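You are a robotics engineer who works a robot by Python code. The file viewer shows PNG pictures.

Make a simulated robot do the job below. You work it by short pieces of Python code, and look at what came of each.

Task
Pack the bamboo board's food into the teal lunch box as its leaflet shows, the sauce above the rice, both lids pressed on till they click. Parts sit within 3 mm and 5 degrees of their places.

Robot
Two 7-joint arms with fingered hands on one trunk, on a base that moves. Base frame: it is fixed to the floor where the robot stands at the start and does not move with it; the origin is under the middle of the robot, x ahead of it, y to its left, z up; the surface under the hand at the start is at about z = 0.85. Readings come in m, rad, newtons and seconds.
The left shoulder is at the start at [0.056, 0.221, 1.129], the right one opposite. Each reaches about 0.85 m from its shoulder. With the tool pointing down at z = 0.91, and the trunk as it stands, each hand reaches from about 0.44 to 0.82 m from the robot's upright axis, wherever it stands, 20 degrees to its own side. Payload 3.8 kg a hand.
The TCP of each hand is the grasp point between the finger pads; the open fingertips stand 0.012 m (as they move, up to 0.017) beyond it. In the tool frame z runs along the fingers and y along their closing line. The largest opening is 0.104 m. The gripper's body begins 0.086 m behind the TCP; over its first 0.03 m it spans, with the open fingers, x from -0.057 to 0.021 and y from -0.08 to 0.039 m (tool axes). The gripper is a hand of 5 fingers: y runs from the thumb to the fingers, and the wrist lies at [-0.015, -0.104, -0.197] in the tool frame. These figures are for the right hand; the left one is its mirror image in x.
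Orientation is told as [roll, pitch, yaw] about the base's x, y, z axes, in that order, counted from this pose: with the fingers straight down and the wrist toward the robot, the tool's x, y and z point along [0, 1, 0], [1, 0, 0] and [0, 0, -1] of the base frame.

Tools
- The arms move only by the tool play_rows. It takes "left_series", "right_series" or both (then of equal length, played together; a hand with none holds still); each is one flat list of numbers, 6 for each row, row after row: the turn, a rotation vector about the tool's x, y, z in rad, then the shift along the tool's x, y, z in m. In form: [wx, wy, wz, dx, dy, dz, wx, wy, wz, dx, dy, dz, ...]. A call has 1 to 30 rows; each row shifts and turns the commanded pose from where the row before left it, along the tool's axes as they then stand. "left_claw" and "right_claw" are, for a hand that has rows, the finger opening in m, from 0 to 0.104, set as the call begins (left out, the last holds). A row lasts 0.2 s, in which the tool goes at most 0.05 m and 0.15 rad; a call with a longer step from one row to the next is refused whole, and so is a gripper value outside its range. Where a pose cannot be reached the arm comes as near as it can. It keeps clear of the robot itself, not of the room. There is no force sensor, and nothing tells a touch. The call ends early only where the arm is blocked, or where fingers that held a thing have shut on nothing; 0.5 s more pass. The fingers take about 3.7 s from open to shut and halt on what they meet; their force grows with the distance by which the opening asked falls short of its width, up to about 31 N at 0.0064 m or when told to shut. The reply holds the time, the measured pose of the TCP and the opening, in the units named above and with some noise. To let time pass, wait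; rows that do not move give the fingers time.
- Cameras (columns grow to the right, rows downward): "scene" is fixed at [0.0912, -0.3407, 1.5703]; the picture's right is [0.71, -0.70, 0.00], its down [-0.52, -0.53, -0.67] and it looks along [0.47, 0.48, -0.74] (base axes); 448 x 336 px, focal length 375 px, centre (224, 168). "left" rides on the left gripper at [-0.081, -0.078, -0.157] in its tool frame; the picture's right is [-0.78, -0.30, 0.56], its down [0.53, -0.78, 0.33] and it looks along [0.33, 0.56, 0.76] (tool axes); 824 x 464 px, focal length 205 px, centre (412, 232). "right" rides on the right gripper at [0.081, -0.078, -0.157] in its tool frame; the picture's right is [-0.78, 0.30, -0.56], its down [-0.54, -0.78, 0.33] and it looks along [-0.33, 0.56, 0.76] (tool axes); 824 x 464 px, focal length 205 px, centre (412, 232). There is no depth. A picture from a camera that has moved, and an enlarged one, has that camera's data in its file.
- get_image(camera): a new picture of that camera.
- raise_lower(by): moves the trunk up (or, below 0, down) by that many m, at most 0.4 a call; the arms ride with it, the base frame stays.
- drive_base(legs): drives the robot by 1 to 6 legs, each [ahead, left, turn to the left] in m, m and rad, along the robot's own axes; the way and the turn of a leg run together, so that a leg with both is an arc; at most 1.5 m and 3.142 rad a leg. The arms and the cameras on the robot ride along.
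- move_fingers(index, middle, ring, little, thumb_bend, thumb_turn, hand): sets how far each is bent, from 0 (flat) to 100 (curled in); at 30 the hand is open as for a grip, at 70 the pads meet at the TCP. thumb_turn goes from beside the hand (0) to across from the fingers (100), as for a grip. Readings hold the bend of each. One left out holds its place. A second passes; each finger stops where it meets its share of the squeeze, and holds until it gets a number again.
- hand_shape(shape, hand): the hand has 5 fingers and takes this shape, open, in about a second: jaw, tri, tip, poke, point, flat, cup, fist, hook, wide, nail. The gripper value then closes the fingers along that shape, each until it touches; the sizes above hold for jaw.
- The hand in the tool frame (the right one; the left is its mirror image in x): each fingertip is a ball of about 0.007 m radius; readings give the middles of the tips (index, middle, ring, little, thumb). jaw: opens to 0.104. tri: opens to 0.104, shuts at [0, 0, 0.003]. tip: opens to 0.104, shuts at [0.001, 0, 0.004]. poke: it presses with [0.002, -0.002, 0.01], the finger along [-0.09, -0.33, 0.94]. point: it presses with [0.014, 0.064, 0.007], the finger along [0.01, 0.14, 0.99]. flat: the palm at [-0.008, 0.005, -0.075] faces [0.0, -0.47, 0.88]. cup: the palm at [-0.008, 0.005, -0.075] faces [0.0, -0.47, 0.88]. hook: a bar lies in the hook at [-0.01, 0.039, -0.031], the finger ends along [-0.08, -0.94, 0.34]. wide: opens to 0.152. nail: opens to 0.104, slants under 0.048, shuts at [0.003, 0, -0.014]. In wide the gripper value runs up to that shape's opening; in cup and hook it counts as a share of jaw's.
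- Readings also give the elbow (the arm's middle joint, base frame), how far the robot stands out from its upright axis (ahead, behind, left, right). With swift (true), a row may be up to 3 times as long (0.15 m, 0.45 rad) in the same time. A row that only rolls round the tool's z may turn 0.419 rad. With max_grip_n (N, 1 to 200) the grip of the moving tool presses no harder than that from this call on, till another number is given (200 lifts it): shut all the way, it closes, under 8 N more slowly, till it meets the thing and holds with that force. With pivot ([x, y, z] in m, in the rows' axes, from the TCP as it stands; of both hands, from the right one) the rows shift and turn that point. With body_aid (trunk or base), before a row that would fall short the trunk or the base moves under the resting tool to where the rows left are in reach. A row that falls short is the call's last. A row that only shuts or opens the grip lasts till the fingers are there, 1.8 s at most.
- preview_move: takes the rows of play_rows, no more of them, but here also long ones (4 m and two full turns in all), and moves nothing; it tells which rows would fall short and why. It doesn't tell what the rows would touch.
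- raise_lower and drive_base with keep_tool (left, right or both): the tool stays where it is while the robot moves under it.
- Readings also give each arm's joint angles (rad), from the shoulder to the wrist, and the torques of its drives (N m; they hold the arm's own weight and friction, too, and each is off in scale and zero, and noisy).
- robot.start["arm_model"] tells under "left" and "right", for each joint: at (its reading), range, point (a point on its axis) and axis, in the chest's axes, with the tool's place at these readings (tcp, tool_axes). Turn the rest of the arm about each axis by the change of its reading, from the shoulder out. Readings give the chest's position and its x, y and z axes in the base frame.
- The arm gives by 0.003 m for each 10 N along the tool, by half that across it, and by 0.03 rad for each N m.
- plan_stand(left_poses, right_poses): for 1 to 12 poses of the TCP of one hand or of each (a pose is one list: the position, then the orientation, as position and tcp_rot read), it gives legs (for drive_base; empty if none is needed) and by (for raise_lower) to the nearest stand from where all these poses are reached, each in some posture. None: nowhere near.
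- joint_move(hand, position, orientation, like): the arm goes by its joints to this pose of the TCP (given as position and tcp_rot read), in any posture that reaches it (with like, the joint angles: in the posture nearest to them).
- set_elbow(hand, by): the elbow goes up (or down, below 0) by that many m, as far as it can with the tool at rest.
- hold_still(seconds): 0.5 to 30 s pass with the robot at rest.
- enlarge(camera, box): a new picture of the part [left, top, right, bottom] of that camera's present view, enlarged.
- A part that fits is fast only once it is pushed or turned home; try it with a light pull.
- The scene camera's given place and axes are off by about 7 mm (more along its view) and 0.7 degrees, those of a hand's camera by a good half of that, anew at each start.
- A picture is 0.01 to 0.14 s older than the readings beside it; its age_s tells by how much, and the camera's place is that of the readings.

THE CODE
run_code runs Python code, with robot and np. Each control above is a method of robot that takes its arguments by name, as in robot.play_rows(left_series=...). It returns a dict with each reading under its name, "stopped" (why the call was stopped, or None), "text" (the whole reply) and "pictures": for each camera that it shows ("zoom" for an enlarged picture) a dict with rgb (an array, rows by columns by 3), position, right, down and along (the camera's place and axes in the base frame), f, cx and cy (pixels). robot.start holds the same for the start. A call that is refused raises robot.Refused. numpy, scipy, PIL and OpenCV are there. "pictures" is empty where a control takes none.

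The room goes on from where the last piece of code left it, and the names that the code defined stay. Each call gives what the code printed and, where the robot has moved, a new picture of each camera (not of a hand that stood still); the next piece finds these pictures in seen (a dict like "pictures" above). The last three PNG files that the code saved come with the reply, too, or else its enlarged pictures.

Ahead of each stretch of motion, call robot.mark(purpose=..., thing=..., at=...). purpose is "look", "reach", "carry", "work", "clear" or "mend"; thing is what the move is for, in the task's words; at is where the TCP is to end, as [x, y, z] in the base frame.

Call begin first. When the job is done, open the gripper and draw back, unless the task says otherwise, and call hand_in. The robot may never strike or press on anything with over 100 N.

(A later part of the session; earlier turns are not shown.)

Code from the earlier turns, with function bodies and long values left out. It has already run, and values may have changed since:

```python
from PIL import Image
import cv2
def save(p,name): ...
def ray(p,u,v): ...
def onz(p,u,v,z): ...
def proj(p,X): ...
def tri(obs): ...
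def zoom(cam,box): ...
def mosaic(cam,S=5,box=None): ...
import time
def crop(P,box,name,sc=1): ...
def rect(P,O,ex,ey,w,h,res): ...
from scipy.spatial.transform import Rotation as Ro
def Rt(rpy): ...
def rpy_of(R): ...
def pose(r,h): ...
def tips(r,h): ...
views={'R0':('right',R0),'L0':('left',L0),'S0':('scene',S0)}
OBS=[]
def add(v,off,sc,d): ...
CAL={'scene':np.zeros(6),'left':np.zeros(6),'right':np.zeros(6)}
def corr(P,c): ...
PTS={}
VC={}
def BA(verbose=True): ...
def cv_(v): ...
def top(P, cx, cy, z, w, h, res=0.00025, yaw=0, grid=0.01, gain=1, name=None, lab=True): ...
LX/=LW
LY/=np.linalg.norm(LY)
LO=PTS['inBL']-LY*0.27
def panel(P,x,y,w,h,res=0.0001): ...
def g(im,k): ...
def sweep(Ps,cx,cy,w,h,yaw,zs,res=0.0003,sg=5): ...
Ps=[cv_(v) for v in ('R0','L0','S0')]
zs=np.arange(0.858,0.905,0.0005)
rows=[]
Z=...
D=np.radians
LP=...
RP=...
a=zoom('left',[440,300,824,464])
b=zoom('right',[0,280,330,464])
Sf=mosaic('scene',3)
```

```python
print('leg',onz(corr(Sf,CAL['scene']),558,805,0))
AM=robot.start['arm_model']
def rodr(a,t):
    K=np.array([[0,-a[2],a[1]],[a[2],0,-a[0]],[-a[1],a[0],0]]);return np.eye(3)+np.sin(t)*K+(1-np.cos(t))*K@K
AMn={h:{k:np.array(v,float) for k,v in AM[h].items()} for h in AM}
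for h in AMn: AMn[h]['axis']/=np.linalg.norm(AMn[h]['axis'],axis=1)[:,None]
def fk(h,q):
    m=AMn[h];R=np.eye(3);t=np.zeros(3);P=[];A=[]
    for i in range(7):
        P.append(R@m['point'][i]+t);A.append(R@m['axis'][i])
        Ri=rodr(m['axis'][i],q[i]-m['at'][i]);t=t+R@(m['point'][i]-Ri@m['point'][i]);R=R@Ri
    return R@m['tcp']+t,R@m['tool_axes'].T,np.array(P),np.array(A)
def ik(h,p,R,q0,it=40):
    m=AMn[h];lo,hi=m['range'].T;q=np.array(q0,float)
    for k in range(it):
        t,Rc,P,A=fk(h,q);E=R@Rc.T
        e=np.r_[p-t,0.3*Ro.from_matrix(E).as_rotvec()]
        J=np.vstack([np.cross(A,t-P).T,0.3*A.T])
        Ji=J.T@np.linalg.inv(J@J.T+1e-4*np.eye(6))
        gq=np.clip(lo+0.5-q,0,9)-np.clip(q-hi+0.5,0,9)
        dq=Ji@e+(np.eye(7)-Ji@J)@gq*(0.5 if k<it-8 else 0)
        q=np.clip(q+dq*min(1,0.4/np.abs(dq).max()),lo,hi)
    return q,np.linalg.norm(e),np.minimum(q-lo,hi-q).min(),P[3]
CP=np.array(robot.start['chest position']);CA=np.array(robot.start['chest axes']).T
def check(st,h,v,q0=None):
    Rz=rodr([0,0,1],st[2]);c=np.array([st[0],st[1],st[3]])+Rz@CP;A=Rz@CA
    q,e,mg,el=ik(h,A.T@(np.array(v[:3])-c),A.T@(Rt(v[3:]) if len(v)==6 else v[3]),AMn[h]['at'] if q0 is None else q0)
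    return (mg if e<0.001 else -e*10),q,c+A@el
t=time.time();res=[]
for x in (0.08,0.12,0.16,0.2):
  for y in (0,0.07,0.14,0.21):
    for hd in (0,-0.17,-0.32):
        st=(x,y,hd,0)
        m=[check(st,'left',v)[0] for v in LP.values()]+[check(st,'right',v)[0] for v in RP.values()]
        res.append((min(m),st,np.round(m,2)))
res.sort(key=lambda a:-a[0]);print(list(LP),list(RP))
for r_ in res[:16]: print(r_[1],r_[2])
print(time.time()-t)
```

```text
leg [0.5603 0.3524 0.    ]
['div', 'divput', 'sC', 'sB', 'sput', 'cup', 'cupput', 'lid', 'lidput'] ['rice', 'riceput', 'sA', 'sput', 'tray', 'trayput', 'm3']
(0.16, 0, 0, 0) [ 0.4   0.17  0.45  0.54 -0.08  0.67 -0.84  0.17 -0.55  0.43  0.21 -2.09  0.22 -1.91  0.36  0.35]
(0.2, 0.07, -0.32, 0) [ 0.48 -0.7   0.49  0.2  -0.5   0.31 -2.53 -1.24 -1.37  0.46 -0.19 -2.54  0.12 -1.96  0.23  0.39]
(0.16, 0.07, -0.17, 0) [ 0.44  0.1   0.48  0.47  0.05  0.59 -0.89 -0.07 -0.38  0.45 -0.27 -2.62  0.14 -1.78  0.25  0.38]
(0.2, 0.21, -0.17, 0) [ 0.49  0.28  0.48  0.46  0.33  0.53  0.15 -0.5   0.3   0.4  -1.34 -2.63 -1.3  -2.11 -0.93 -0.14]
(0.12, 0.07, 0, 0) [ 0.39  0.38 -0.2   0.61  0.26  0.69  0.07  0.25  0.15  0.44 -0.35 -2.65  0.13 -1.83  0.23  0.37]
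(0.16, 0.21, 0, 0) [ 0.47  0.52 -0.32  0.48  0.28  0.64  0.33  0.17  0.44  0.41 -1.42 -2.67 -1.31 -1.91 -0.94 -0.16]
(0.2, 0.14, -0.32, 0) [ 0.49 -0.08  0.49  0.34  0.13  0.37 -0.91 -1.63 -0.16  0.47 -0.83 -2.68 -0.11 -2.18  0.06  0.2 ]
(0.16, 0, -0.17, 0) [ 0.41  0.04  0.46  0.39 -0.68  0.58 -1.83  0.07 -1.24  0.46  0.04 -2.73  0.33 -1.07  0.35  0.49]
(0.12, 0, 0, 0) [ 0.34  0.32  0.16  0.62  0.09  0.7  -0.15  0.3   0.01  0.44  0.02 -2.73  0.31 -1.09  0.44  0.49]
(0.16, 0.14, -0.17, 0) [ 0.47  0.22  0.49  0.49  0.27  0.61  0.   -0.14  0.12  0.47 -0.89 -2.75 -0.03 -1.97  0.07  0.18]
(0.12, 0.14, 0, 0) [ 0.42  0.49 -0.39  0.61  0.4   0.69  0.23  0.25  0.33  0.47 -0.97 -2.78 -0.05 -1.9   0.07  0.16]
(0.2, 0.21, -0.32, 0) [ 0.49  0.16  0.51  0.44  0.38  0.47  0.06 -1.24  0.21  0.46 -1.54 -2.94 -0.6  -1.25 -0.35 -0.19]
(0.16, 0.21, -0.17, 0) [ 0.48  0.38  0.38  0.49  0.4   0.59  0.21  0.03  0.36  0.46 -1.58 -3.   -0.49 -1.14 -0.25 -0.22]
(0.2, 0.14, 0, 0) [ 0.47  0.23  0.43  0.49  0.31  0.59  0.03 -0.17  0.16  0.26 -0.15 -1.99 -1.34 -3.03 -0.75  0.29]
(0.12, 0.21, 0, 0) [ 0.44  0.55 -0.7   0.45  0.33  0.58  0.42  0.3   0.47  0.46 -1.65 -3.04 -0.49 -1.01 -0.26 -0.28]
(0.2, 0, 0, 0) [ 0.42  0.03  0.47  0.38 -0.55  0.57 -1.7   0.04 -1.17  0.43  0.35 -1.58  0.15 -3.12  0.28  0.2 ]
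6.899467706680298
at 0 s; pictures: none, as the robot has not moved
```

```python
def intool(P,r,h,mirror=False):
    p,R=pose(r,h);Q=dict(P);M=np.diag([-1,1,1]) if mirror else np.eye(3)
    Q['position']=M@R.T@(P['position']-p)
    for k in ('right','down','along'): Q[k]=M@R.T@P[k]
    return Q
Sa=intool(cv_('S0'),robot.start,'left',True);Ra=intool(cv_('R0'),robot.start,'right')
for nme,s,r_ in [('iPIP',(823,238),(462,215)),('iDIP',(856,347),(393,245)),('tIP',(381,517),(220,883)),('itip',(853,403),(385,277))]:
    print(nme,tri([(Sa,780+s[0]/2,s[1]/2),(Ra,2150+r_[0],1050+r_[1])]))
def onx(P,u,v,x):
    o,d=ray(P,u,v);return o+d*(x-o[0])/d[0]
print('mPIP',onx(Sa,780+832/2,138/2,-0.002))
def side(P,x,name=None,y0=-0.09,y1=0.09,z0=-0.1,z1=0.03,res=0.0002,gain=1.5):
    im=np.ascontiguousarray(g(rect(P,[x,y0,z0],[0,1,0],[0,0,1],y1-y0,z1-z0,res),gain));ov=im.copy()
    for k in range(int(np.ceil(y0*100)),int(y1*100)+1):
        u=int(round((k/100-y0)/res));cv2.line(ov,(u,0),(u,9999),(255,255,255),1);cv2.putText(im,str(k*10),(u+2,12),0,0.4,(0,255,255),1)
    for k in range(int(np.ceil(z0*100)),int(z1*100)+1):
        u=int(round((k/100-z0)/res));cv2.line(ov,(0,u),(9999,u),(255,255,255),1);cv2.putText(im,str(k*10),(2,u-2),0,0.4,(255,255,0),1)
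    im=cv2.addWeighted(im,0.8,ov,0.2,0)
    if name: Image.fromarray(im).save(name)
    return im
side(Sa,0.004,'a.png',res=0.00013)
rng=np.random.default_rng(0)
def checkm(st,h,v,n=6):
    best=None
    for i in range(n):
        q0=AMn[h]['at']+(rng.normal(size=7)*0.5 if i else 0)
        c=check(st,h,v,np.clip(q0,*AMn[h]['range'].T))
        if np.sign(c[1][5])==np.sign(AMn[h]['at'][5]) and (best is None or c[0]>best[0]): best=c
    return best
for st in [(0.14,0.07,0,0.0),(0.14,0.07,0,0.1),(0.14,0.1,-0.17,0.1),(0.16,0.14,-0.17,0.15)]:
    print(st)
    for h,PP in (('left',LP),('right',RP)):
        for k,v in PP.items():
            c=checkm(st,h,v);print('  ',h,k,round(c[0],2),c[1].round(2),c[2].round(2))
```

```text
iPIP (array([ 0.0152,  0.0449, -0.0358]), [0.0002, 0.0002])
iDIP (array([ 0.0129,  0.0538, -0.0114]), [0.0002, 0.0002])
tIP (array([ 0.0087, -0.0525, -0.0176]), [0.0002, 0.0002])
itip (array([0.0045, 0.0605, 0.0049]), [0.0005, 0.0005])
mPIP [-0.002   0.0633 -0.042 ]
(0.14, 0.07, 0, 0.0)
   left div 0.45 [ 1.48  0.54 -1.22  1.04  1.91 -1.56 -1.43] [0.45 0.42 1.07]
   left divput 0.31 [ 1.26  0.82 -1.26  2.2   1.57 -1.13 -0.46] [0.4  0.49 1.04]
   left sC 0.39 [ 1.54 -0.01 -1.18  0.46  1.78 -1.49 -1.47] [0.48 0.26 1.09]
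   left sB 0.59 [ 1.04  0.43 -0.94  1.8   0.62 -1.41  0.6 ] [0.42 0.39 0.97]
   left sput 0.21 [ 1.58  0.41 -1.68  2.3   0.71 -1.65  1.73] [0.47 0.38 1.08]
   left cup 0.81 [ 1.18  0.64 -0.99  1.66  0.95 -1.2   0.32] [0.42 0.45 1.01]
   left cupput 0.01 [ 1.69  0.8  -1.59  2.5   0.87 -1.54  1.54] [0.42 0.48 1.12]
   left lid 0.17 [ 0.24  0.58 -0.05  2.34  0.69 -1.59  0.11] [0.24 0.45 0.89]
   left lidput 0.09 [ 2.    0.59 -1.67  2.42  1.11 -1.51  1.71] [0.45 0.43 1.2 ]
   right rice 0.47 [ 1.77  0.78 -1.75  1.97 -2.25  1.54 -1.36] [ 0.42 -0.34  1.13]
   right riceput -0.06 [ 1.93  0.62 -1.93  2.13 -1.63  0.64 -3.  ] [ 0.45 -0.3   1.17]
   right sA -2.39 [ 1.42  0.21 -1.25  1.21 -1.57  1.16 -3.  ] [ 0.48 -0.19  1.05]
   right sput 0.08 [ 2.01  0.48 -2.02  2.44 -2.2   1.53 -0.94] [ 0.46 -0.26  1.19]
   right tray -2.55 [-0.82  1.13  0.46  2.51 -2.78  1.53 -1.91] [ 0.12 -0.42  1.05]
   right trayput 0.18 [ 2.13  0.35 -1.88  2.33 -1.97  1.54 -0.98] [ 0.46 -0.23  1.23]
   right m3 0.45 [ 1.48  1.29 -1.46  2.06 -2.04  0.93 -2.54] [ 0.3  -0.42  1.11]
(0.14, 0.07, 0, 0.1)
   left div 0.52 [ 1.29  0.46 -1.14  0.91  1.78 -1.48 -1.58] [0.45 0.4  1.12]
   left divput 0.42 [ 1.44  0.81 -1.74  2.09  1.53 -0.77 -0.56] [0.41 0.48 1.16]
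   left sC -0.12 [ 1.3  -0.05 -0.86  0.48  1.39 -1.44 -1.55] [0.47 0.21 1.16]
   left sB 0.82 [ 1.26  0.54 -1.45  1.69  0.67 -1.03  0.88] [0.43 0.42 1.11]
   left sput 0.34 [ 1.51  0.36 -1.95  2.17  0.49 -1.48  1.86] [0.47 0.37 1.16]
   left cup 0.95 [ 1.15  0.66 -1.2   1.56  0.9  -0.94  0.37] [0.41 0.45 1.1 ]
   left cupput 0.1 [ 1.39  0.79 -1.7   2.42  0.48 -1.47  1.54] [0.41 0.48 1.15]
   left lid 0.3 [ 0.04  0.57 -0.11  2.21  0.57 -1.28  0.03] [0.19 0.45 0.98]
   left lidput 0.12 [ 1.63  0.58 -1.76  2.39  0.69 -1.55  1.71] [0.45 0.43 1.2 ]
   right rice 0.42 [ 1.58  0.72 -1.83  1.87 -2.44  1.42 -1.27] [ 0.43 -0.32  1.19]
   right riceput 0.26 [ 1.98  0.41 -2.29  2.02 -1.93  0.29 -2.74] [ 0.47 -0.25  1.28]
   right sA -2.87 [ 1.3   0.16 -1.33  1.05 -1.57  1.01 -3.  ] [ 0.47 -0.17  1.11]
   right sput 0.22 [ 1.75  0.41 -2.18  2.29 -2.51  1.51 -0.87] [ 0.47 -0.25  1.22]
   right tray -0.96 [ 1.47  1.35 -2.17  2.51 -2.86  1.37 -1.32] [ 0.28 -0.43  1.19]
   right trayput 0.26 [ 1.9   0.27 -2.07  2.25 -2.26  1.51 -0.86] [ 0.48 -0.21  1.27]
   right m3 0.5 [ 1.07  1.21 -1.27  1.96 -2.28  0.8  -2.5 ] [ 0.3  -0.41  1.16]
(0.14, 0.1, -0.17, 0.1)
   left div 0.54 [ 1.1   0.68 -0.92  1.18  1.69 -1.47 -1.43] [0.46 0.44 1.1 ]
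   left divput 0.33 [ 1.34  0.94 -1.66  2.19  1.38 -0.77 -0.38] [0.45 0.49 1.15]
   left sC 0.62 [ 1.33  0.22 -1.17  0.68  1.73 -1.31 -1.43] [0.51 0.3  1.13]
   left sB 0.71 [ 1.06  0.66 -1.24  1.8   0.55 -1.15  0.91] [0.46 0.43 1.08]
   left sput 0.32 [ 1.39  0.45 -1.86  2.2   0.44 -1.61  1.88] [0.5  0.36 1.13]
   left cup 0.8 [ 1.18  0.88 -1.29  1.71  0.86 -0.9   0.59] [0.45 0.48 1.13]
   left cupput 0.04 [ 1.24  0.86 -1.59  2.48  0.42 -1.6   1.6 ] [0.45 0.48 1.13]
   left lid 0.18 [-0.12  0.1   0.18  2.33  0.35 -1.44 -0.28] [0.19 0.35 0.94]
   left lidput 0.08 [ 1.82  0.6  -1.91  2.44  0.77 -1.54  1.94] [0.51 0.4  1.24]
   right rice 0.44 [ 1.59  0.56 -1.82  1.74 -2.42  1.33 -1.38] [ 0.39 -0.3   1.18]
   right riceput -0.64 [ 1.88  0.36 -2.17  1.93 -1.58  0.36 -3.  ] [ 0.42 -0.25  1.25]
   right sA -3.58 [ 1.31 -0.12 -1.25  0.72 -1.57  1.11 -3.  ] [ 0.43 -0.11  1.12]
   right sput 0.27 [ 1.75  0.37 -2.16  2.25 -2.55  1.42 -1.01] [ 0.42 -0.26  1.22]
   right tray -0.31 [ 1.52  1.25 -2.11  2.51 -2.86  1.24 -1.47] [ 0.22 -0.41  1.19]
   right trayput 0.3 [ 1.79  0.28 -1.98  2.22 -2.36  1.51 -1.06] [ 0.43 -0.23  1.23]
   right m3 0.47 [ 1.61  0.99 -1.86  1.79 -2.11  0.63 -2.53] [ 0.3  -0.38  1.2 ]
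(0.16, 0.14, -0.17, 0.15)
   left div 0.55 [ 0.92  0.54 -0.74  1.19  1.47 -1.46 -1.41] [0.47 0.45 1.11]
   left divput 0.43 [ 0.13  0.24 -0.53  2.08  0.71 -1.52 -0.87] [0.28 0.4  0.99]
   left sC 0.45 [ 1.21  0.05 -0.93  0.54  1.46 -1.29 -1.48] [0.51 0.29 1.15]
   left sB 0.81 [ 0.98  0.53 -1.27  1.7   0.4  -1.12  0.97] [0.47 0.43 1.1 ]
   left sput 0.48 [ 0.09  0.08 -0.94  2.01 -0.52 -1.5   0.88] [0.25 0.35 0.99]
   left cup 0.85 [ 1.09  0.76 -1.32  1.67  0.69 -0.88  0.71] [0.47 0.49 1.15]
   left cupput 0.17 [ 0.62  0.63 -1.24  2.34  0.02 -1.69  1.3 ] [0.4  0.47 1.06]
   left lid 0.23 [-0.24  0.1   0.03  2.28  0.23 -1.25 -0.2 ] [0.17 0.39 1.  ]
   left lidput 0.21 [ 1.8   0.34 -2.04  2.3   0.72 -1.51  2.13] [0.55 0.37 1.28]
   right rice 0.42 [ 1.69  0.6  -2.1   1.76 -2.45  1.15 -1.23] [ 0.41 -0.27  1.25]
   right riceput 0.48 [ 0.29  0.24 -0.64  1.95 -2.38  1.45  2.35] [ 0.23 -0.15  1.  ]
   right sA -3.67 [ 1.21  0.03 -1.29  0.86 -1.57  1.05 -3.  ] [ 0.44 -0.11  1.14]
   right sput 0.09 [ 1.63  0.49 -2.27  2.25 -2.77  1.38 -0.99] [ 0.42 -0.25  1.23]
   right tray -0.83 [-0.53  0.65 -0.1   2.47 -2.86  1.09 -2.51] [ 0.02 -0.24  1.08]
   right trayput 0.24 [ 1.77  0.34 -2.17  2.27 -2.53  1.44 -0.96] [ 0.44 -0.21  1.27]
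   right m3 0.49 [ 1.66  1.02 -2.07  1.73 -2.15  0.43 -2.51] [ 0.31 -0.35  1.25]
at 0 s; pictures: a.png
```

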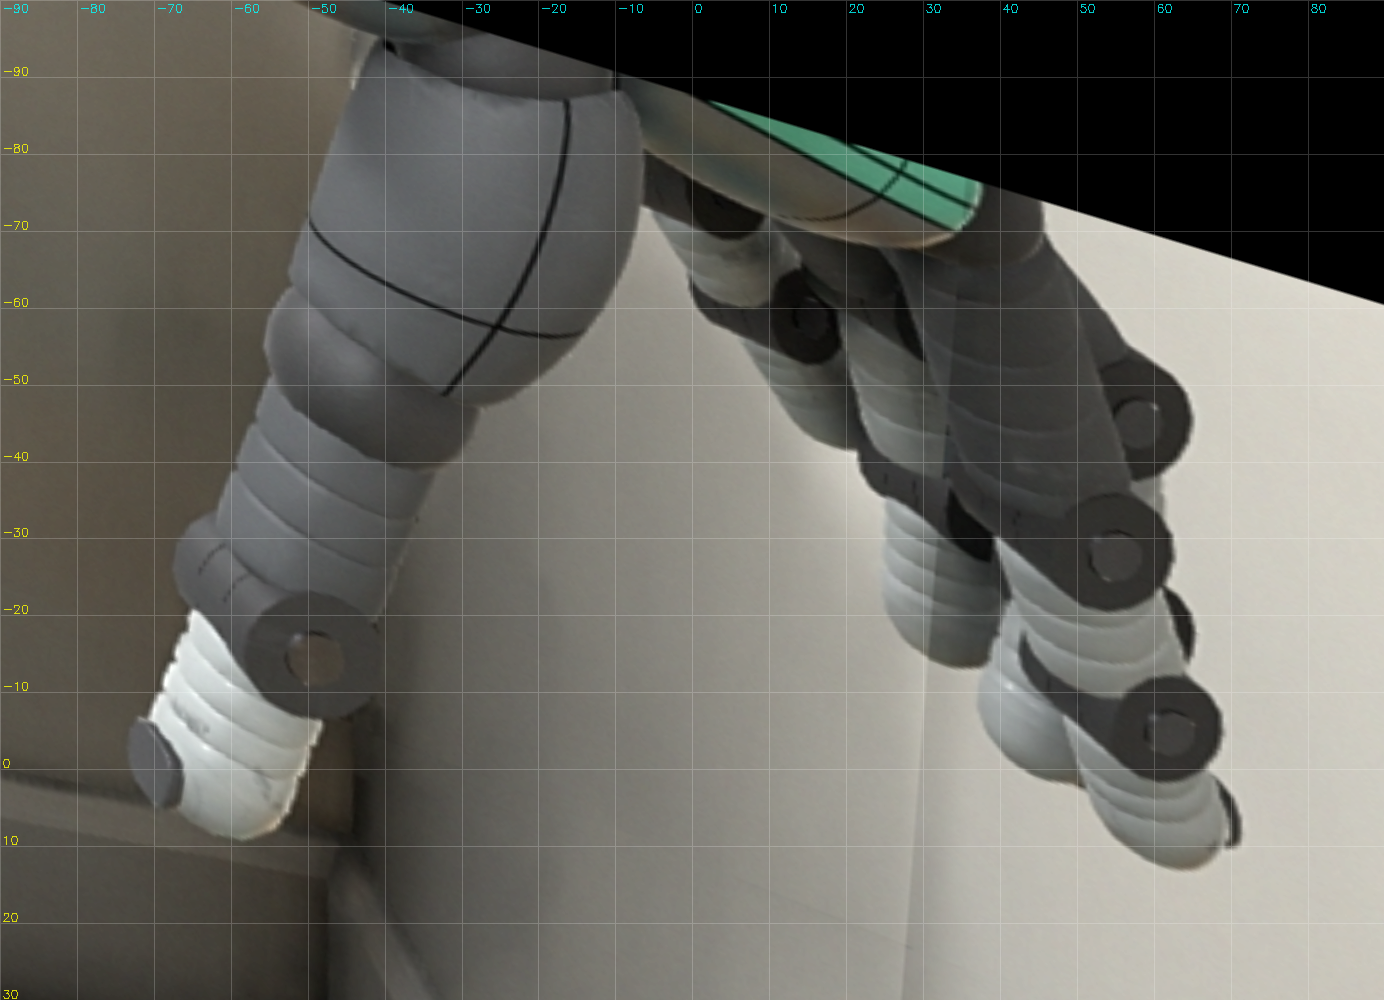

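```python
LP={'div':[0.714,0.207,0.89,0,0,D(-109)],'divput':[0.475,0.077,0.882,0,0,D(-99.4)],
 'rice':[0.669,-0.084,0.885,0,0,D(-94)],'riceput':[0.507,0.117,0.88,0,0,D(16)],
 'sC':[0.746,0.048,0.875,0,0,D(-108)],'sB':[0.683,0.074,0.875,0,0,D(-24)],'sput':[0.492,0.029,0.868,0,0,D(-9.4)],
 'cup':[0.735,0.161,0.885,0,0,D(-30)],'cupput':[0.507,0.117,0.92,0,0,D(-30)],'lid':[0.577,0.27,0.875,0,0,D(-23.6)],'lidput':[0.4995,0.073,0.96,0,0,D(-9.4)]}
RP={'tray':[0.44,-0.131,0.87,0,0,D(-10)],'trayput':[0.4995,0.073,0.92,0,0,D(-9.4)],'m3':[0.652,-0.172,0.88,0,0,0.0],'mput':[0.465,0.024,0.93,0,0,0.5]}
res=[]
for dz in (0,0.12):
 for x in (0.02,0.06,0.1):
  for y in (0.04,0.1,0.16):
    for hd in (-0.2,-0.32,-0.45):
        st=(x,y,hd,dz)
        m=[check(st,'left',v)[0] for v in LP.values()]+[check(st,'right',v)[0] for v in RP.values()]
        res.append((min(m),st,np.round(m,2)))
res.sort(key=lambda a:-a[0]);print(list(LP),list(RP))
for r_ in res[:14]:
    c=checkm(r_[1],'left',[0.676,0.159,0.875,0,0,D(87)],12)
    print(r_[1],r_[2],'A:',round(c[0],2),c[1].round(2))
```

```text
['div', 'divput', 'rice', 'riceput', 'sC', 'sB', 'sput', 'cup', 'cupput', 'lid', 'lidput'] ['tray', 'trayput', 'm3', 'mput']
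(0.06, 0.16, -0.45, 0) [0.43 0.34 0.62 0.21 0.38 0.57 0.3  0.7  0.05 0.13 0.18 0.3  0.49 0.28 0.42] A: 0.26 [ 2.01  0.47 -2.2   1.29  1.67 -1.75  2.66]
(0.1, 0.16, -0.32, 0) [0.45 0.32 0.49 0.22 0.49 0.54 0.34 0.65 0.05 0.08 0.2  0.05 0.34 0.41 0.17] A: 0.29 [ 2.03  0.29 -2.22  1.31  1.75 -1.72  2.71]
(0.1, 0.16, -0.45, 0.12) [0.5  0.36 0.64 0.04 0.63 0.75 0.28 0.8  0.06 0.18 0.14 0.13 0.43 0.42 0.37] A: 0.2 [ 1.56  0.55 -1.83  1.33  1.28 -1.8   2.8 ]
(0.1, 0.1, -0.32, 0.12) [0.48 0.37 0.62 0.14 0.47 0.75 0.33 0.87 0.05 0.26 0.08 0.02 0.46 0.47 0.3 ] A: 0.26 [ 1.61  0.51 -1.91  1.34  1.28 -1.74  2.72]
(0.06, 0.1, -0.45, 0.12) [ 0.46  0.4   0.74  0.21 -0.03  0.79  0.32  0.93  0.07  0.32  0.08  0.17  0.4   0.44  0.47] A: 0.31 [ 1.72  0.61 -2.11  1.3   1.42 -1.62  2.69]
(0.1, 0.04, -0.2, 0.12) [ 0.44  0.4   0.6   0.19 -0.05  0.78  0.27  0.95  0.07  0.36  0.04  0.04  0.47  0.4   0.3 ] A: 0.35 [ 1.73  0.44 -2.11  1.33  1.38 -1.61  2.65]
(0.06, 0.04, -0.32, 0) [ 0.35  0.3   0.57  0.03  0.38  0.65  0.1   0.74 -0.06  0.27  0.01  0.19  0.38  0.5   0.44] A: 0.28 [ 2.02  0.63 -2.17  1.43  1.51 -1.73  2.55]
(0.06, 0.1, -0.32, 0) [ 0.39  0.36  0.58  0.16 -0.09  0.61  0.25  0.71  0.05  0.22  0.13  0.17  0.48  0.46  0.36] A: 0.28 [ 2.    0.44 -2.18  1.29  1.61 -1.73  2.58]
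(0.1, 0.16, -0.32, 0.12) [ 0.49  0.46  0.44  0.07 -0.11  0.79  0.31  0.91  0.16  0.25  0.24  0.08  0.4   0.45  0.26] A: 0.19 [ 1.52  0.33 -1.79  1.14  1.23 -1.81  2.7 ]
(0.02, 0.04, -0.45, 0) [ 0.29  0.35  0.56  0.06 -0.12  0.7   0.11  0.79  0.03  0.35  0.03  0.45  0.2   0.41  0.5 ] A: 0.26 [ 2.01  0.79 -2.16  1.37  1.45 -1.74  2.49]
(0.06, 0.04, -0.45, 0.12) [ 0.44  0.36  0.76  0.12  0.45  0.72  0.19  0.92  0.02  0.37 -0.19  0.23  0.22  0.5   0.44] A: 0.22 [ 1.43  0.86 -1.65  1.43  1.07 -1.79  2.59]
(0.1, 0.16, -0.2, 0) [ 0.44  0.42  0.32  0.32 -0.19  0.57  0.37  0.67  0.14  0.17  0.29 -0.21  0.25  0.43  0.07] A: 0.28 [ 1.99  0.09 -2.2   1.14  1.76 -1.72  2.62]
(0.1, 0.1, -0.45, 0.12) [ 0.49  0.28  0.81  0.13  0.57  0.64  0.24  0.75 -0.21  0.19 -0.08  0.09  0.42  0.49  0.4 ] A: 0.22 [ 1.57  0.73 -1.86  1.49  1.24 -1.77  2.79]
(0.1, 0.1, -0.2, 0.12) [ 0.47  0.47  0.45  0.16 -0.21  0.83  0.38  0.94  0.14  0.33  0.17 -0.13  0.45  0.44  0.21] A: 0.34 [ 1.7   0.26 -2.09  1.17  1.44 -1.64  2.66]
at 0 s; pictures: none, as the robot has not moved
```

```python
def tostand(st,v):
    Rz=rodr([0,0,1],-st[2]);p=Rz@(np.array(v[:3])-[st[0],st[1],st[3]])
    return [float(a) for a in list(p)+list(rpy_of(Rz@Rt(v[3:])))]
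def rows_between(seq):
    out=[]
    for (p0,R0_),(p1,R1) in zip(seq[:-1],seq[1:]):
        out+=list(Ro.from_matrix(R0_.T@R1).as_rotvec())+list(R0_.T@(p1-p0))
    return [float(a) for a in out]
st=(0.08,0.15,-0.38,0)
LP['sA']=[0.676,0.159,0.875,0,0,D(87)]
for k,v in LP.items(): print('L',k,robot.plan_stand(left_poses=[tostand(st,v)])['text'].replace('\n',' '))
for k,v in RP.items(): print('R',k,robot.plan_stand(right_poses=[tostand(st,v)])['text'].replace('\n',' '))
def up(v,d=0.07): v=list(v);v[2]+=d;return v
def prev(h,vs):
    seq=[pose(robot.start,h)]+[(np.array(tostand(st,v)[:3]),Rt(tostand(st,v)[3:])) for v in vs]
    print(robot.preview_move(**{h+'_series':rows_between(seq)})['text'])
def pp(P,*ks):
    o=[]
    for k in ks:o+=[up(P[k]),P[k],up(P[k])]
    return o
prev('left',pp(LP,'div','divput','rice','riceput','sC','sput'))
prev('left',pp(LP,'sB','sput','sA','sput','cup','cupput','lid','lidput'))
prev('right',pp(RP,'tray','trayput','m3','mput'))
```

```text
L div legs: [[0.075, 0.0, 0.0]] by: 0.0
L divput legs: [] by: 0.0
L rice legs: [[0.075, 0.0, 0.0]] by: 0.0
L riceput legs: [] by: 0.0
L sC legs: [[0.075, 0.0, 0.0]] by: -0.1
L sB legs: [] by: 0.0
L sput legs: [] by: 0.0
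L cup legs: [] by: 0.0
L cupput legs: [] by: 0.0
L lid legs: [] by: 0.0
L lidput legs: [] by: 0.0
L sA legs: [] by: -0.1
R tray legs: [] by: 0.0
R trayput legs: [] by: 0.0
R m3 legs: [] by: -0.1
R mput legs: [] by: 0.0
every row is in reach
left fingertips at the last pose, as now bent (base frame): [[0.484, 0.046, 0.935], [0.481, 0.063, 0.934], [0.479, 0.08, 0.938], [0.473, 0.094, 0.957], [0.368, 0.027, 0.937]]
every row is in reach
left fingertips at the last pose, as now bent (base frame): [[0.475, 0.09, 1.027], [0.472, 0.107, 1.026], [0.47, 0.124, 1.03], [0.463, 0.138, 1.049], [0.359, 0.071, 1.028]]
every row is in reach
right fingertips at the last pose, as now bent (base frame): [[0.437, 0.074, 0.998], [0.451, 0.064, 0.997], [0.464, 0.053, 1.001], [0.474, 0.042, 1.02], [0.367, -0.02, 0.998]]
at 0 s; pictures: scene
```

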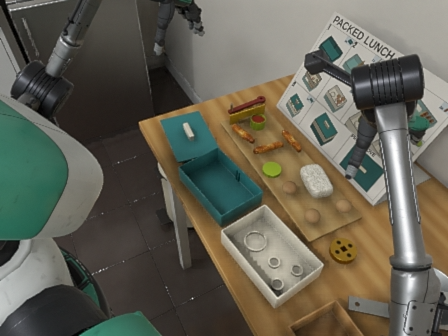

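```python
st=(0.095,0.15,-0.39,0)
prev('left',pp(LP,'div','divput','rice','riceput','sC','sput'))
prev('left',pp(LP,'sB','sput','sA','sput','cup','cupput','lid','lidput'))
prev('right',pp(RP,'tray','trayput','m3','mput'))
robot.mark(purpose='reach',thing='divider',at=[0.71,0.17,1.15])
r=robot.drive_base(legs=[[0.0645,0.1666,-0.39]]);print(r['text'])
```

```text
every row is in reach
left fingertips at the last pose, as now bent (base frame): [[0.47, 0.046, 0.935], [0.467, 0.062, 0.934], [0.464, 0.079, 0.938], [0.458, 0.093, 0.957], [0.354, 0.025, 0.937]]
left hand would fall short: row 17, 19, 20, 22 (row 17: joint 4 at its end (1 is at the shoulder); short by 0.059 m and 0.0 rad; another posture of the arm reaches the last pose; with body_aid the robot looks for a place from which the rows are in reach)
left fingertips at the last pose, as now bent (base frame): [[0.46, 0.089, 1.027], [0.457, 0.106, 1.026], [0.454, 0.123, 1.03], [0.448, 0.137, 1.049], [0.345, 0.069, 1.028]]
every row is in reach
right fingertips at the last pose, as now bent (base frame): [[0.422, 0.073, 0.998], [0.436, 0.063, 0.997], [0.449, 0.052, 1.001], [0.46, 0.041, 1.02], [0.353, -0.022, 0.998]]
clock: 1.7
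left_position: [0.7068, 0.1758, 1.1527]
left_tcp_rot: [0.002, 0.0, -0.392]
left_gripper_width: 0.1038
left_shape: jaw
left_bend: [30.0, 30.0, 30.0, 30.0, 30.0, 97.0]
left_fingertips: [[-0.0054, 0.0578, 0.0028], [0.0108, 0.0586, 0.0038], [0.0279, 0.0602, 0.0005], [0.0433, 0.0566, -0.019], [-0.0002, -0.0596, 0.0022]]
left_joint angles: [1.457, 0.668, -0.464, 1.681, 0.883, -1.967, 0.471]
left_joint torques: [14.08, 2.44, 6.59, 3.51, -0.43, 0.56, 0.09]
left_elbow: [0.5124, 0.3995, 1.0917]
right_position: [0.5405, -0.2563, 1.1273]
right_tcp_rot: [0.001, 0.001, -0.389]
right_gripper_width: 0.1035
right_shape: jaw
right_bend: [30.0, 30.0, 30.0, 30.0, 30.0, 97.0]
right_fingertips: [[0.0063, 0.0578, 0.0027], [-0.0112, 0.0583, 0.004], [-0.0277, 0.0589, -0.0009], [-0.0431, 0.0569, -0.019], [0.0, -0.0592, 0.0023]]
right_joint angles: [1.618, 0.761, -0.836, 1.703, -2.079, 1.772, -2.45]
right_joint torques: [13.39, -0.06, 6.88, 0.75, -0.42, -0.73, 0.03]
right_elbow: [0.203, -0.3347, 1.1205]
trunk travel left (down, up): [-0.209, 0.248]
robot x, y, heading: [0.0938, 0.1514, -0.386]
stands out: [0.645, 0.364, 0.468, 0.488]
chest position: [0.106, 0.1443, 1.1346]
chest axes: [[0.9131, -0.375, -0.1599], [0.3801, 0.9249, 0.0016], [0.1473, -0.0622, 0.9871]]
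at 2 s; pictures: scene, right, left
```

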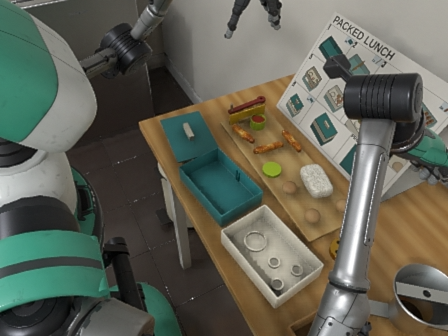

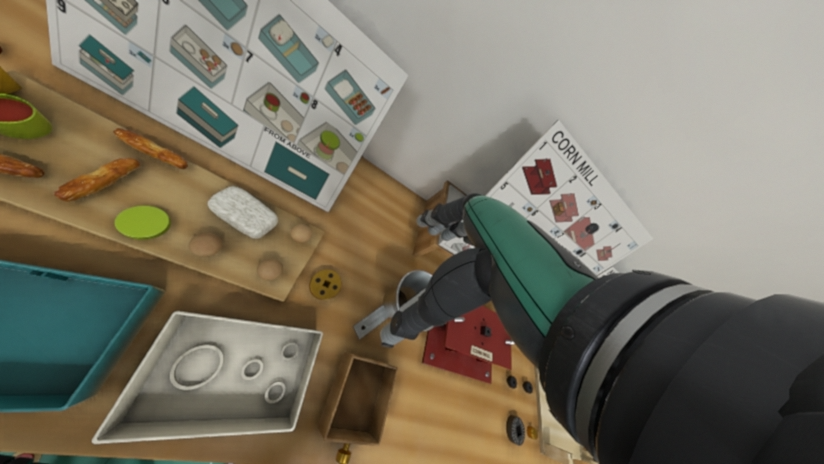

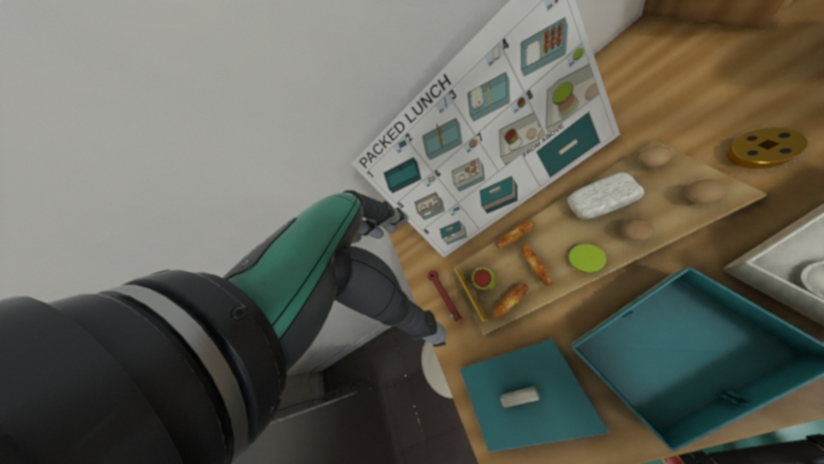

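```python
R1=mosaic('right',5,[0,0,480,464]);L1=mosaic('left',5,[340,0,824,464])
rd={'R0':robot.start,'L0':robot.start,'R1':r,'L1':r}
PATCH={}  # name -> (template, ex, ey, size)
def gray(a):
    a=a.astype(np.float32).mean(2);return cv2.GaussianBlur(a,(0,0),1.5)-cv2.GaussianBlur(a,(0,0),12)
PR=0.00025
def patch(P,X,ex,ey,s): 
    n=int(round(s/PR));return rect(P,X-ex*n*PR-ey*n*PR,ex,ey,(2*n+1.01)*PR,(2*n+1.01)*PR,PR)
Q=cv_('R0')
i=0
for (x,y) in [(0.007,0.19),(0.088,0.19),(0.05,0.225),(0.17,0.21),(0.27,0.187),(0.318,0.228),(0.105,0.10),(0.205,0.10),(0.305,0.10),(0.39,0.10),(0.05,0.14),(0.16,0.14),(0.25,0.145),(0.345,0.15),(0.205,0.015),(0.39,0.02),(0.36,0.06)]:
    X=LO+LX*x+LY*y;nm='p%02d'%i;i+=1;PTS[nm]=X
    PATCH[nm]=(gray(patch(Q,X,LX,LY,0.016)),LX,LY,0.016);OBS.append(('R0',nm,*proj(Q,X)))
EX=np.array([1.,0,0]);EY=np.array([0,1.,0])
for nm,s,v in [('y1',.006,'R0'),('y2',.006,'R0'),('y3',.006,'R0'),('y4',.006,'R0'),('crank',.008,'L0'),('lFL',.008,'L0'),('lNL',.008,'L0'),('lNR',.008,'L0'),('st1',.008,'R0'),('st2',.008,'R0')]:
    PATCH[nm]=(gray(patch(cv_(v),PTS[nm],EX,EY,s)),EX,EY,s)
def autoobs(v,thr=0.85,rad=0.006,skip=()):
    Q=cv_(v);have={o[1] for o in OBS if o[0]==v};out=[]
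    H,W=Q['rgb'].shape[:2]
    for nm,(T,ex,ey,s) in PATCH.items():
        if nm in have or nm in skip: continue
        X=PTS[nm]
        if (X-Q['position'])@Q['along']<0.05: continue
        uv=proj(Q,[X+ex*a*s+ey*b*s for a in(-1,1) for b in (-1,1)])
        if uv.min()<5 or uv[:,0].max()>W-5 or uv[:,1].max()>H-5: continue
        M=cv2.matchTemplate(gray(patch(Q,X,ex,ey,s+rad)),T[6:-6,6:-6],cv2.TM_CCOEFF_NORMED)
        _,mx,_,(a,b)=cv2.minMaxLoc(M);n=M.shape[0]//2
        if mx<thr or min(a,b)<1 or max(a,b)>2*n-1: continue
        da=0.5*(M[b,a-1]-M[b,a+1])/(M[b,a-1]-2*mx+M[b,a+1]);db=0.5*(M[b-1,a]-M[b+1,a])/(M[b-1,a]-2*mx+M[b+1,a])
        Y=X+ex*(a+da-n)*PR+ey*(b+db-n)*PR
        OBS.append((v,nm,*proj(Q,Y)));out.append((nm,round(float(np.linalg.norm(Y-X))*1000,1)))
    print(v,out)
views['R1']=('right',R1);views['L1']=('left',L1)
for v in ('L0','S0','R1','L1'): autoobs(v)
t=time.time();BA();print(time.time()-t)
for k in ('bFL','bNR','dTN','dTF','lFL','y1'): print(k,PTS[k])
```

```text
L0 [('p00', 0.6), ('p01', 0.6), ('p02', 0.2), ('p03', 0.6), ('p04', 0.5), ('p05', 0.4), ('p06', 0.9), ('p07', 0.8), ('p10', 0.8), ('p11', 0.7), ('p12', 0.6), ('p13', 0.5)]
S0 [('p00', 0.4), ('p01', 0.4), ('p02', 0.4), ('p03', 0.5), ('p11', 0.6)]
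R1 [('p01', 1.8), ('p02', 1.9), ('p03', 1.7), ('p04', 1.4), ('p05', 1.5), ('p07', 1.3), ('p08', 1.3), ('p09', 1.3), ('p11', 1.5), ('p12', 1.4), ('p13', 1.3), ('p15', 1.2), ('p16', 1.3), ('y1', 1.1), ('y2', 1.1), ('y3', 1.0), ('y4', 1.2), ('st1', 1.2), ('st2', 1.2)]
L1 [('p00', 1.7), ('p01', 1.8), ('p02', 1.8), ('p03', 2.0), ('p04', 2.1), ('p05', 2.4), ('p06', 1.6), ('p07', 1.7), ('p08', 1.9), ('p09', 2.0), ('p10', 1.6), ('p11', 1.7), ('p12', 2.0), ('p13', 2.1), ('p14', 1.5), ('p16', 1.9), ('y1', 2.0), ('y2', 2.0), ('y3', 1.9), ('y4', 2.0), ('crank', 2.3)]
R0 rms 0.53 []
  known [-0.6 -1.8]
  known [-7.6  4.2]
  known [-8.8  7.4]
  known [-5.9  5.3]
L0 rms 0.59 []
  known [-2.2 -7.2]
  known [-3.6  2.5]
  known [ 5.2 -0.8]
  known [6.1 1.2]
S0 rms 0.79 [('dTN', array([0.9, 3.4]))]
  known [-2.7 -1.9]
  known [-3. -3.]
  known [ 0.6 -3. ]
  known [ 1.2 -2.9]
  known [-7.8 -0.5]
R1 rms 0.18 []
L1 rms 0.17 []
scene [ 0.006   0.0138  0.0037 -0.0032  0.0025  0.0069] [0.002  0.0023 0.002  0.002  0.0018 0.0022]
left [-0.002   0.0062 -0.0018 -0.0025  0.0021 -0.0018] [0.0027 0.0023 0.002  0.001  0.001  0.0014]
right [ 0.0068 -0.0018  0.0042 -0.0024 -0.0005 -0.0051] [0.0025 0.0022 0.002  0.0009 0.0009 0.0012]
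pt sd [0.0012 0.0012 0.0026]
0.6906635761260986
bFL [0.5705 0.1495 0.8946]
bNR [ 0.429  -0.0036  0.895 ]
dTN [0.6853 0.2177 0.8937]
dTF [0.792  0.1806 0.8937]
lFL [0.6682 0.3284 0.8583]
y1 [ 0.5702 -0.2168  0.8663]
at 2 s; pictures: 194_zoom.png, 195_zoom.png, 196_zoom.png
```

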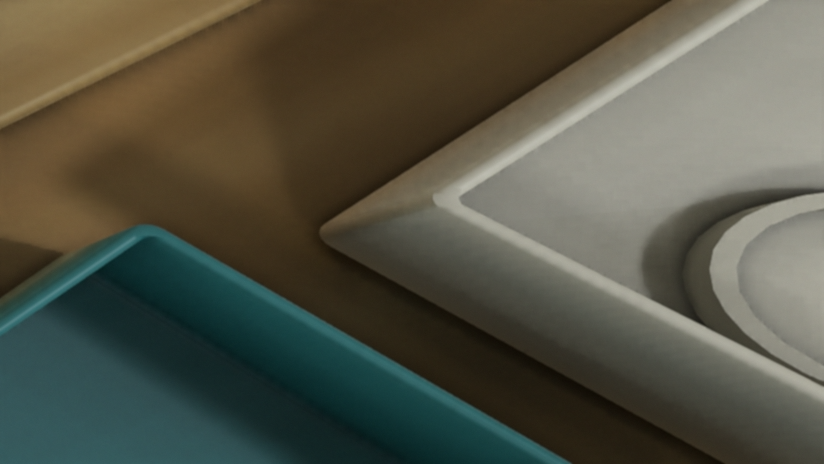

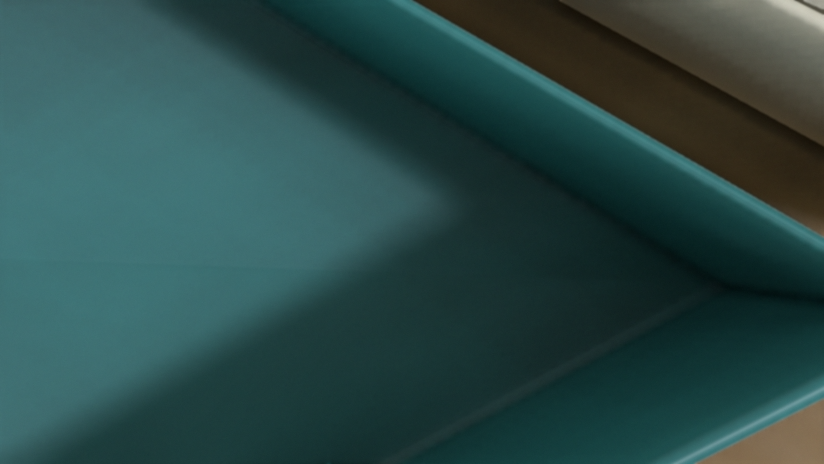

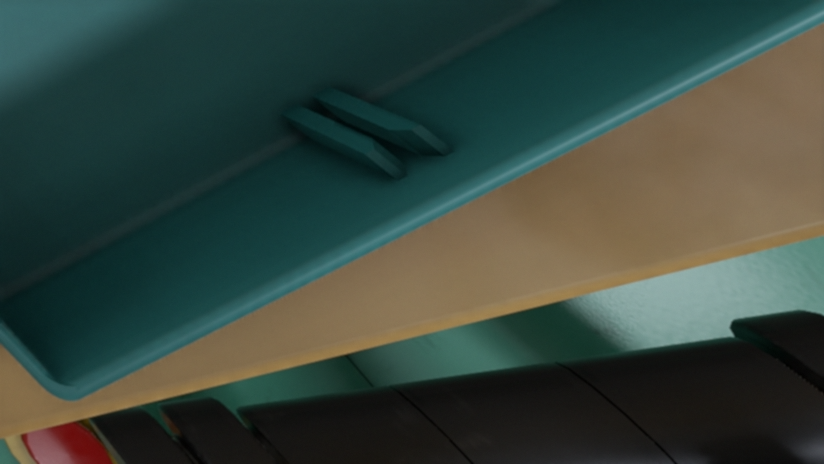

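```python
from scipy.spatial.transform import Slerp
def Y(yaw,roll=0,pitch=0): return Rt([D(roll),D(pitch),D(yaw)])
def path(start,wps,step=0.04,rstep=0.14,blend=0.03,end=0.008,first=0.015):
    P=[np.array(start[0],float)]+[np.array(w[0],float) for w in wps];Rs=[start[1]]+[w[1] for w in wps]
    n=len(P);sl=Slerp(range(n),Ro.from_matrix(Rs))
    L=[np.linalg.norm(P[i+1]-P[i]) for i in range(n-1)]
    lin=lambda s:P[min(int(s),n-2)]+(s-min(int(s),n-2))*(P[min(int(s),n-2)+1]-P[min(int(s),n-2)])
    S=[];X=[];s0=0
    for i in range(1,n):
        if i<n-1:
            b=min(blend,0.45*L[i-1],0.45*L[i]);a=i-b/max(L[i-1],1e-9);c=i+b/max(L[i],1e-9)
        else: a=c=i
        for s in np.linspace(s0,a,200): S.append(s);X.append(lin(s))
        if i<n-1:
            for t in np.linspace(0,1,60):
                S.append((1-t)**2*a+2*t*(1-t)*i+t*t*c);X.append((1-t)**2*lin(a)+2*t*(1-t)*P[i]+t*t*lin(c))
        s0=c
    S=np.clip(S,0,n-1);X=np.array(X);RR=sl(S)
    dl=np.linalg.norm(np.diff(X,axis=0),axis=1);dr=(RR[:-1].inv()*RR[1:]).magnitude()
    cl=np.cumsum(dl);v=np.minimum(step,np.minimum(np.sqrt((end/2)**2+1.6*end*(cl[-1]-cl)),np.sqrt((first/2)**2+1.6*first*cl)))
    T=np.r_[0,np.cumsum(np.maximum(dl/v,dr/rstep)+1e-12)];N=max(1,int(np.ceil(T[-1])))
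    ts=np.linspace(0,T[-1],N+1);ss=np.interp(ts,T,S)
    return [(np.array([np.interp(t,T,X[:,k]) for k in range(3)]),sl(s).as_matrix()) for t,s in zip(ts,ss)]
def show(r,h,full=False):
    print('t',r['clock'],'stop',r['stopped'],h,np.array(r[h+'_position']),np.degrees(r[h+'_tcp_rot']).round(2),'w',r[h+'_gripper_width'],'bend',r[h+'_bend'])
    print('  q',r[h+'_joint angles'],'tq',r[h+'_joint torques'],'chest',r['chest position'])
    print('  tips',r[h+'_fingertips'])
    ex=[l for l in r['text'].split('\n') if l.split(':')[0] not in r]
    if ex: print('  ',ex)
LOG=[]
def go(h,wps,claw=None,grip=None,pv=False,start=None,pad=0,aid=None,**k):
    global r
    seq=path(start or pose(r,h),wps,**k);rows=rows_between(seq)+[0.]*6*pad
    a={h+'_series':rows}
    t=robot.preview_move(**a)['text']
    if pv or ('every row is in reach' not in t and not aid):
        print(len(rows)//6,t)
        if pv: return
        raise RuntimeError('not in reach')
    if claw is not None: a[h+'_claw']=claw
    if grip is not None: a['max_grip_n']=grip
    if aid: a['body_aid']=aid
    r=robot.play_rows(**a);LOG.append({k:v for k,v in r.items() if k!='pictures'});show(r,h)
    print('  rows',len(rows)//6,'err mm',((pose(r,h)[0]-wps[-1][0])*1000).round(1),np.degrees(Ro.from_matrix(pose(r,h)[1]@wps[-1][1].T).as_rotvec()).round(2))
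def grip(h,claw,n=None,rows=1):
    global r
    a={h+'_series':[0.]*6*rows,h+'_claw':claw}
    if n: a['max_grip_n']=n
    r=robot.play_rows(**a);LOG.append({k:v for k,v in r.items() if k!='pictures'});show(r,h)
dv=PTS['dTF']-PTS['dTN'];dyaw=np.degrees(np.arctan2(dv[1],dv[0]));dc=(PTS['dTF']+PTS['dTN'])/2;dt=dv/np.linalg.norm(dv)
print(dyaw,dc)
G=dc-dt*0.025;G[2]=0.887
robot.mark(purpose='reach',thing='divider',at=list(G))
r=robot.hand_shape(shape='tri',hand='left');show(r,'left')
go('left',[([0.710,0.192,1.055],Y(-62))],claw=0.083,end=0.03,first=0.03)
```

```text
-19.130466547733654 [0.7386 0.1991 0.8937]
t 2.6 stop None left [0.7091 0.1768 1.1522] [  0.     0.   -22.35] w 0.1022 bend [31.0, 30.0, 92.0, 92.0, 30.0, 97.0]
  q [1.456, 0.668, -0.464, 1.682, 0.881, -1.967, 0.471] tq [14.74, 1.44, 6.71, 3.23, -0.26, 0.49, -0.03] chest [0.1093, 0.1464, 1.1361]
  tips [[-0.0088, 0.057, 0.0034], [0.009, 0.0589, 0.0049], [0.0245, -0.0069, -0.051], [0.0363, -0.0092, -0.0557], [-0.0002, -0.0596, 0.0019]]
t 4.3 stop None left [0.7078 0.1917 1.0573] [  0.23   0.   -61.88] w 0.0827 bend [38.0, 38.0, 95.0, 96.0, 38.0, 98.0]
  q [1.183, 0.871, -0.419, 1.669, 1.342, -1.641, -0.182] tq [13.38, 3.62, 7.69, 3.48, 0.21, 0.54, -0.02] chest [0.1089, 0.1462, 1.1366]
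  tips [[-0.0081, 0.048, 0.0039], [0.0093, 0.0484, 0.0042], [0.0248, -0.0068, -0.0543], [0.0356, -0.0078, -0.0624], [0.0001, -0.0494, 0.0034]]
  rows 5 err mm [-2.2 -0.3  2.3] [ 0.11 -0.2   0.12]
at 4 s; pictures: scene, left
```

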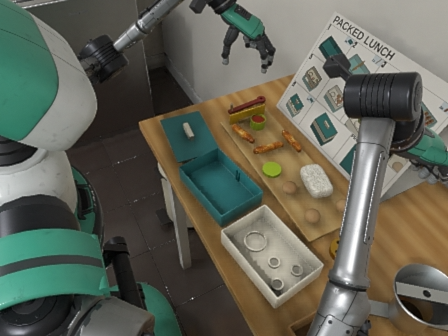

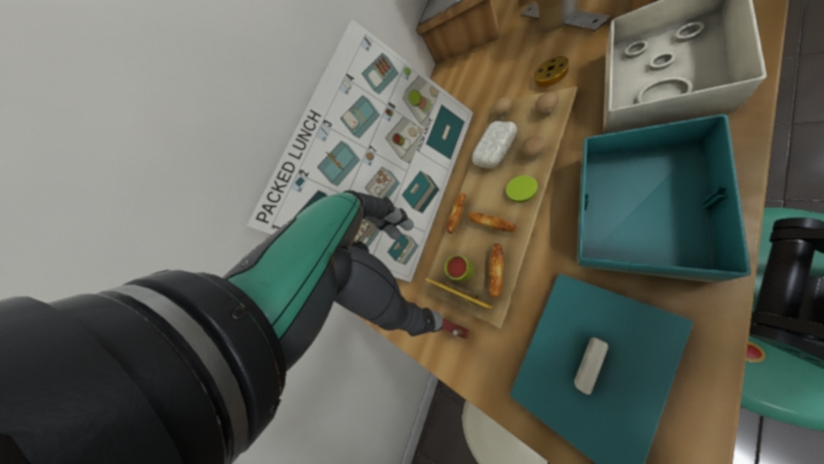

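```python
L2=mosaic('left',5,[250,0,800,464]);views['L2']=('left',L2);rd['L2']=r
autoobs('L2');BA()
for k in ('bFL','bNR','dTN','dTF','lFL','y1'): print(k,PTS[k])
print(VC)
def zat(cam,X,half,base=None):
    P=robot.get_image(camera=cam)['pictures'][cam] if base is None else base
    u,v=proj(corr(P,CAL[cam]),X);H,W=P['rgb'].shape[:2];hw=half*W/H
    u=np.clip(u,hw,W-hw);v=np.clip(v,half,H-half)
    return corr(zoom(cam,[u-hw,v-half,u+hw,v+half]),CAL[cam])
z=zat('scene',pose(r,'left')[0]+[0,0,0.035],30)
side(intool(z,r,'left',True),0.004,'a.png',res=0.00015)
Image.fromarray(cv2.resize(g(z['rgb'],1.3),None,fx=3,fy=3,interpolation=cv2.INTER_CUBIC)).save('b.png')
crop(L2,[1600,900,2400,1750],'c.png',1.5)
zs83=z
```

```text
L2 [('p02', 0.6), ('p03', 0.4), ('p04', 0.3), ('p05', 0.2), ('p07', 0.4), ('p08', 0.3), ('p09', 0.2), ('p11', 0.5), ('p12', 0.3), ('p13', 0.3), ('p14', 0.6), ('p15', 2.4), ('p16', 0.3), ('y1', 0.4), ('y2', 0.5), ('y3', 0.4), ('y4', 0.5), ('lFL', 1.1), ('st2', 1.0)]
R0 rms 0.53 []
  known [-2.2 -3.6]
  known [-8.9  3.2]
  known [-10.    6.4]
  known [-7.2  4.2]
L0 rms 0.61 []
  known [-6.5 -8.5]
  known [-5.6  4.1]
  known [3.5 0.6]
  known [4.9 2.5]
S0 rms 0.81 [('dTN', array([0.9, 3.4]))]
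  known [-3.  -1.8]
  known [-3.4 -2.9]
  known [ 0.3 -2.8]
  known [ 0.9 -2.8]
  known [-8.3 -0.5]
R1 rms 0.18 []
L1 rms 0.19 []
L2 rms 0.27 []
scene [ 0.006   0.0136  0.0039 -0.0029  0.0026  0.0068] [0.0018 0.0021 0.0019 0.0019 0.0016 0.0019]
left [-0.0025  0.0049 -0.0017 -0.0018  0.0017 -0.0028] [0.002  0.0019 0.0017 0.0008 0.0008 0.001 ]
right [ 0.0068 -0.002   0.0043 -0.0021 -0.0004 -0.0052] [0.0024 0.002  0.0018 0.0009 0.0008 0.001 ]
pt sd [0.0009 0.0011 0.0016]
bFL [0.5702 0.1491 0.8951]
bNR [ 0.4289 -0.0039  0.8956]
dTN [0.685  0.2173 0.8941]
dTF [0.7917 0.1803 0.8941]
lFL [0.6681 0.3282 0.8586]
y1 [ 0.57   -0.2169  0.8667]
{'R0': array([ 0.0003,  0.0006,  0.0006,  0.0002, -0.0001, -0.0002]), 'L0': array([ 0.0005, -0.0004, -0.0005, -0.0003, -0.0001,  0.0001]), 'S0': array([ 0.,  0.,  0., -0.,  0.,  0.]), 'R1': array([ 0.    , -0.0007, -0.0004, -0.0002,  0.    ,  0.0001]), 'L1': array([-0.0005,  0.0008,  0.0005,  0.0003,  0.0001,  0.0001]), 'L2': array([-0.0002, -0.0002, -0.0001, -0.    ,  0.    , -0.0003])}
at 4 s; pictures: a.png, b.png, c.png
```

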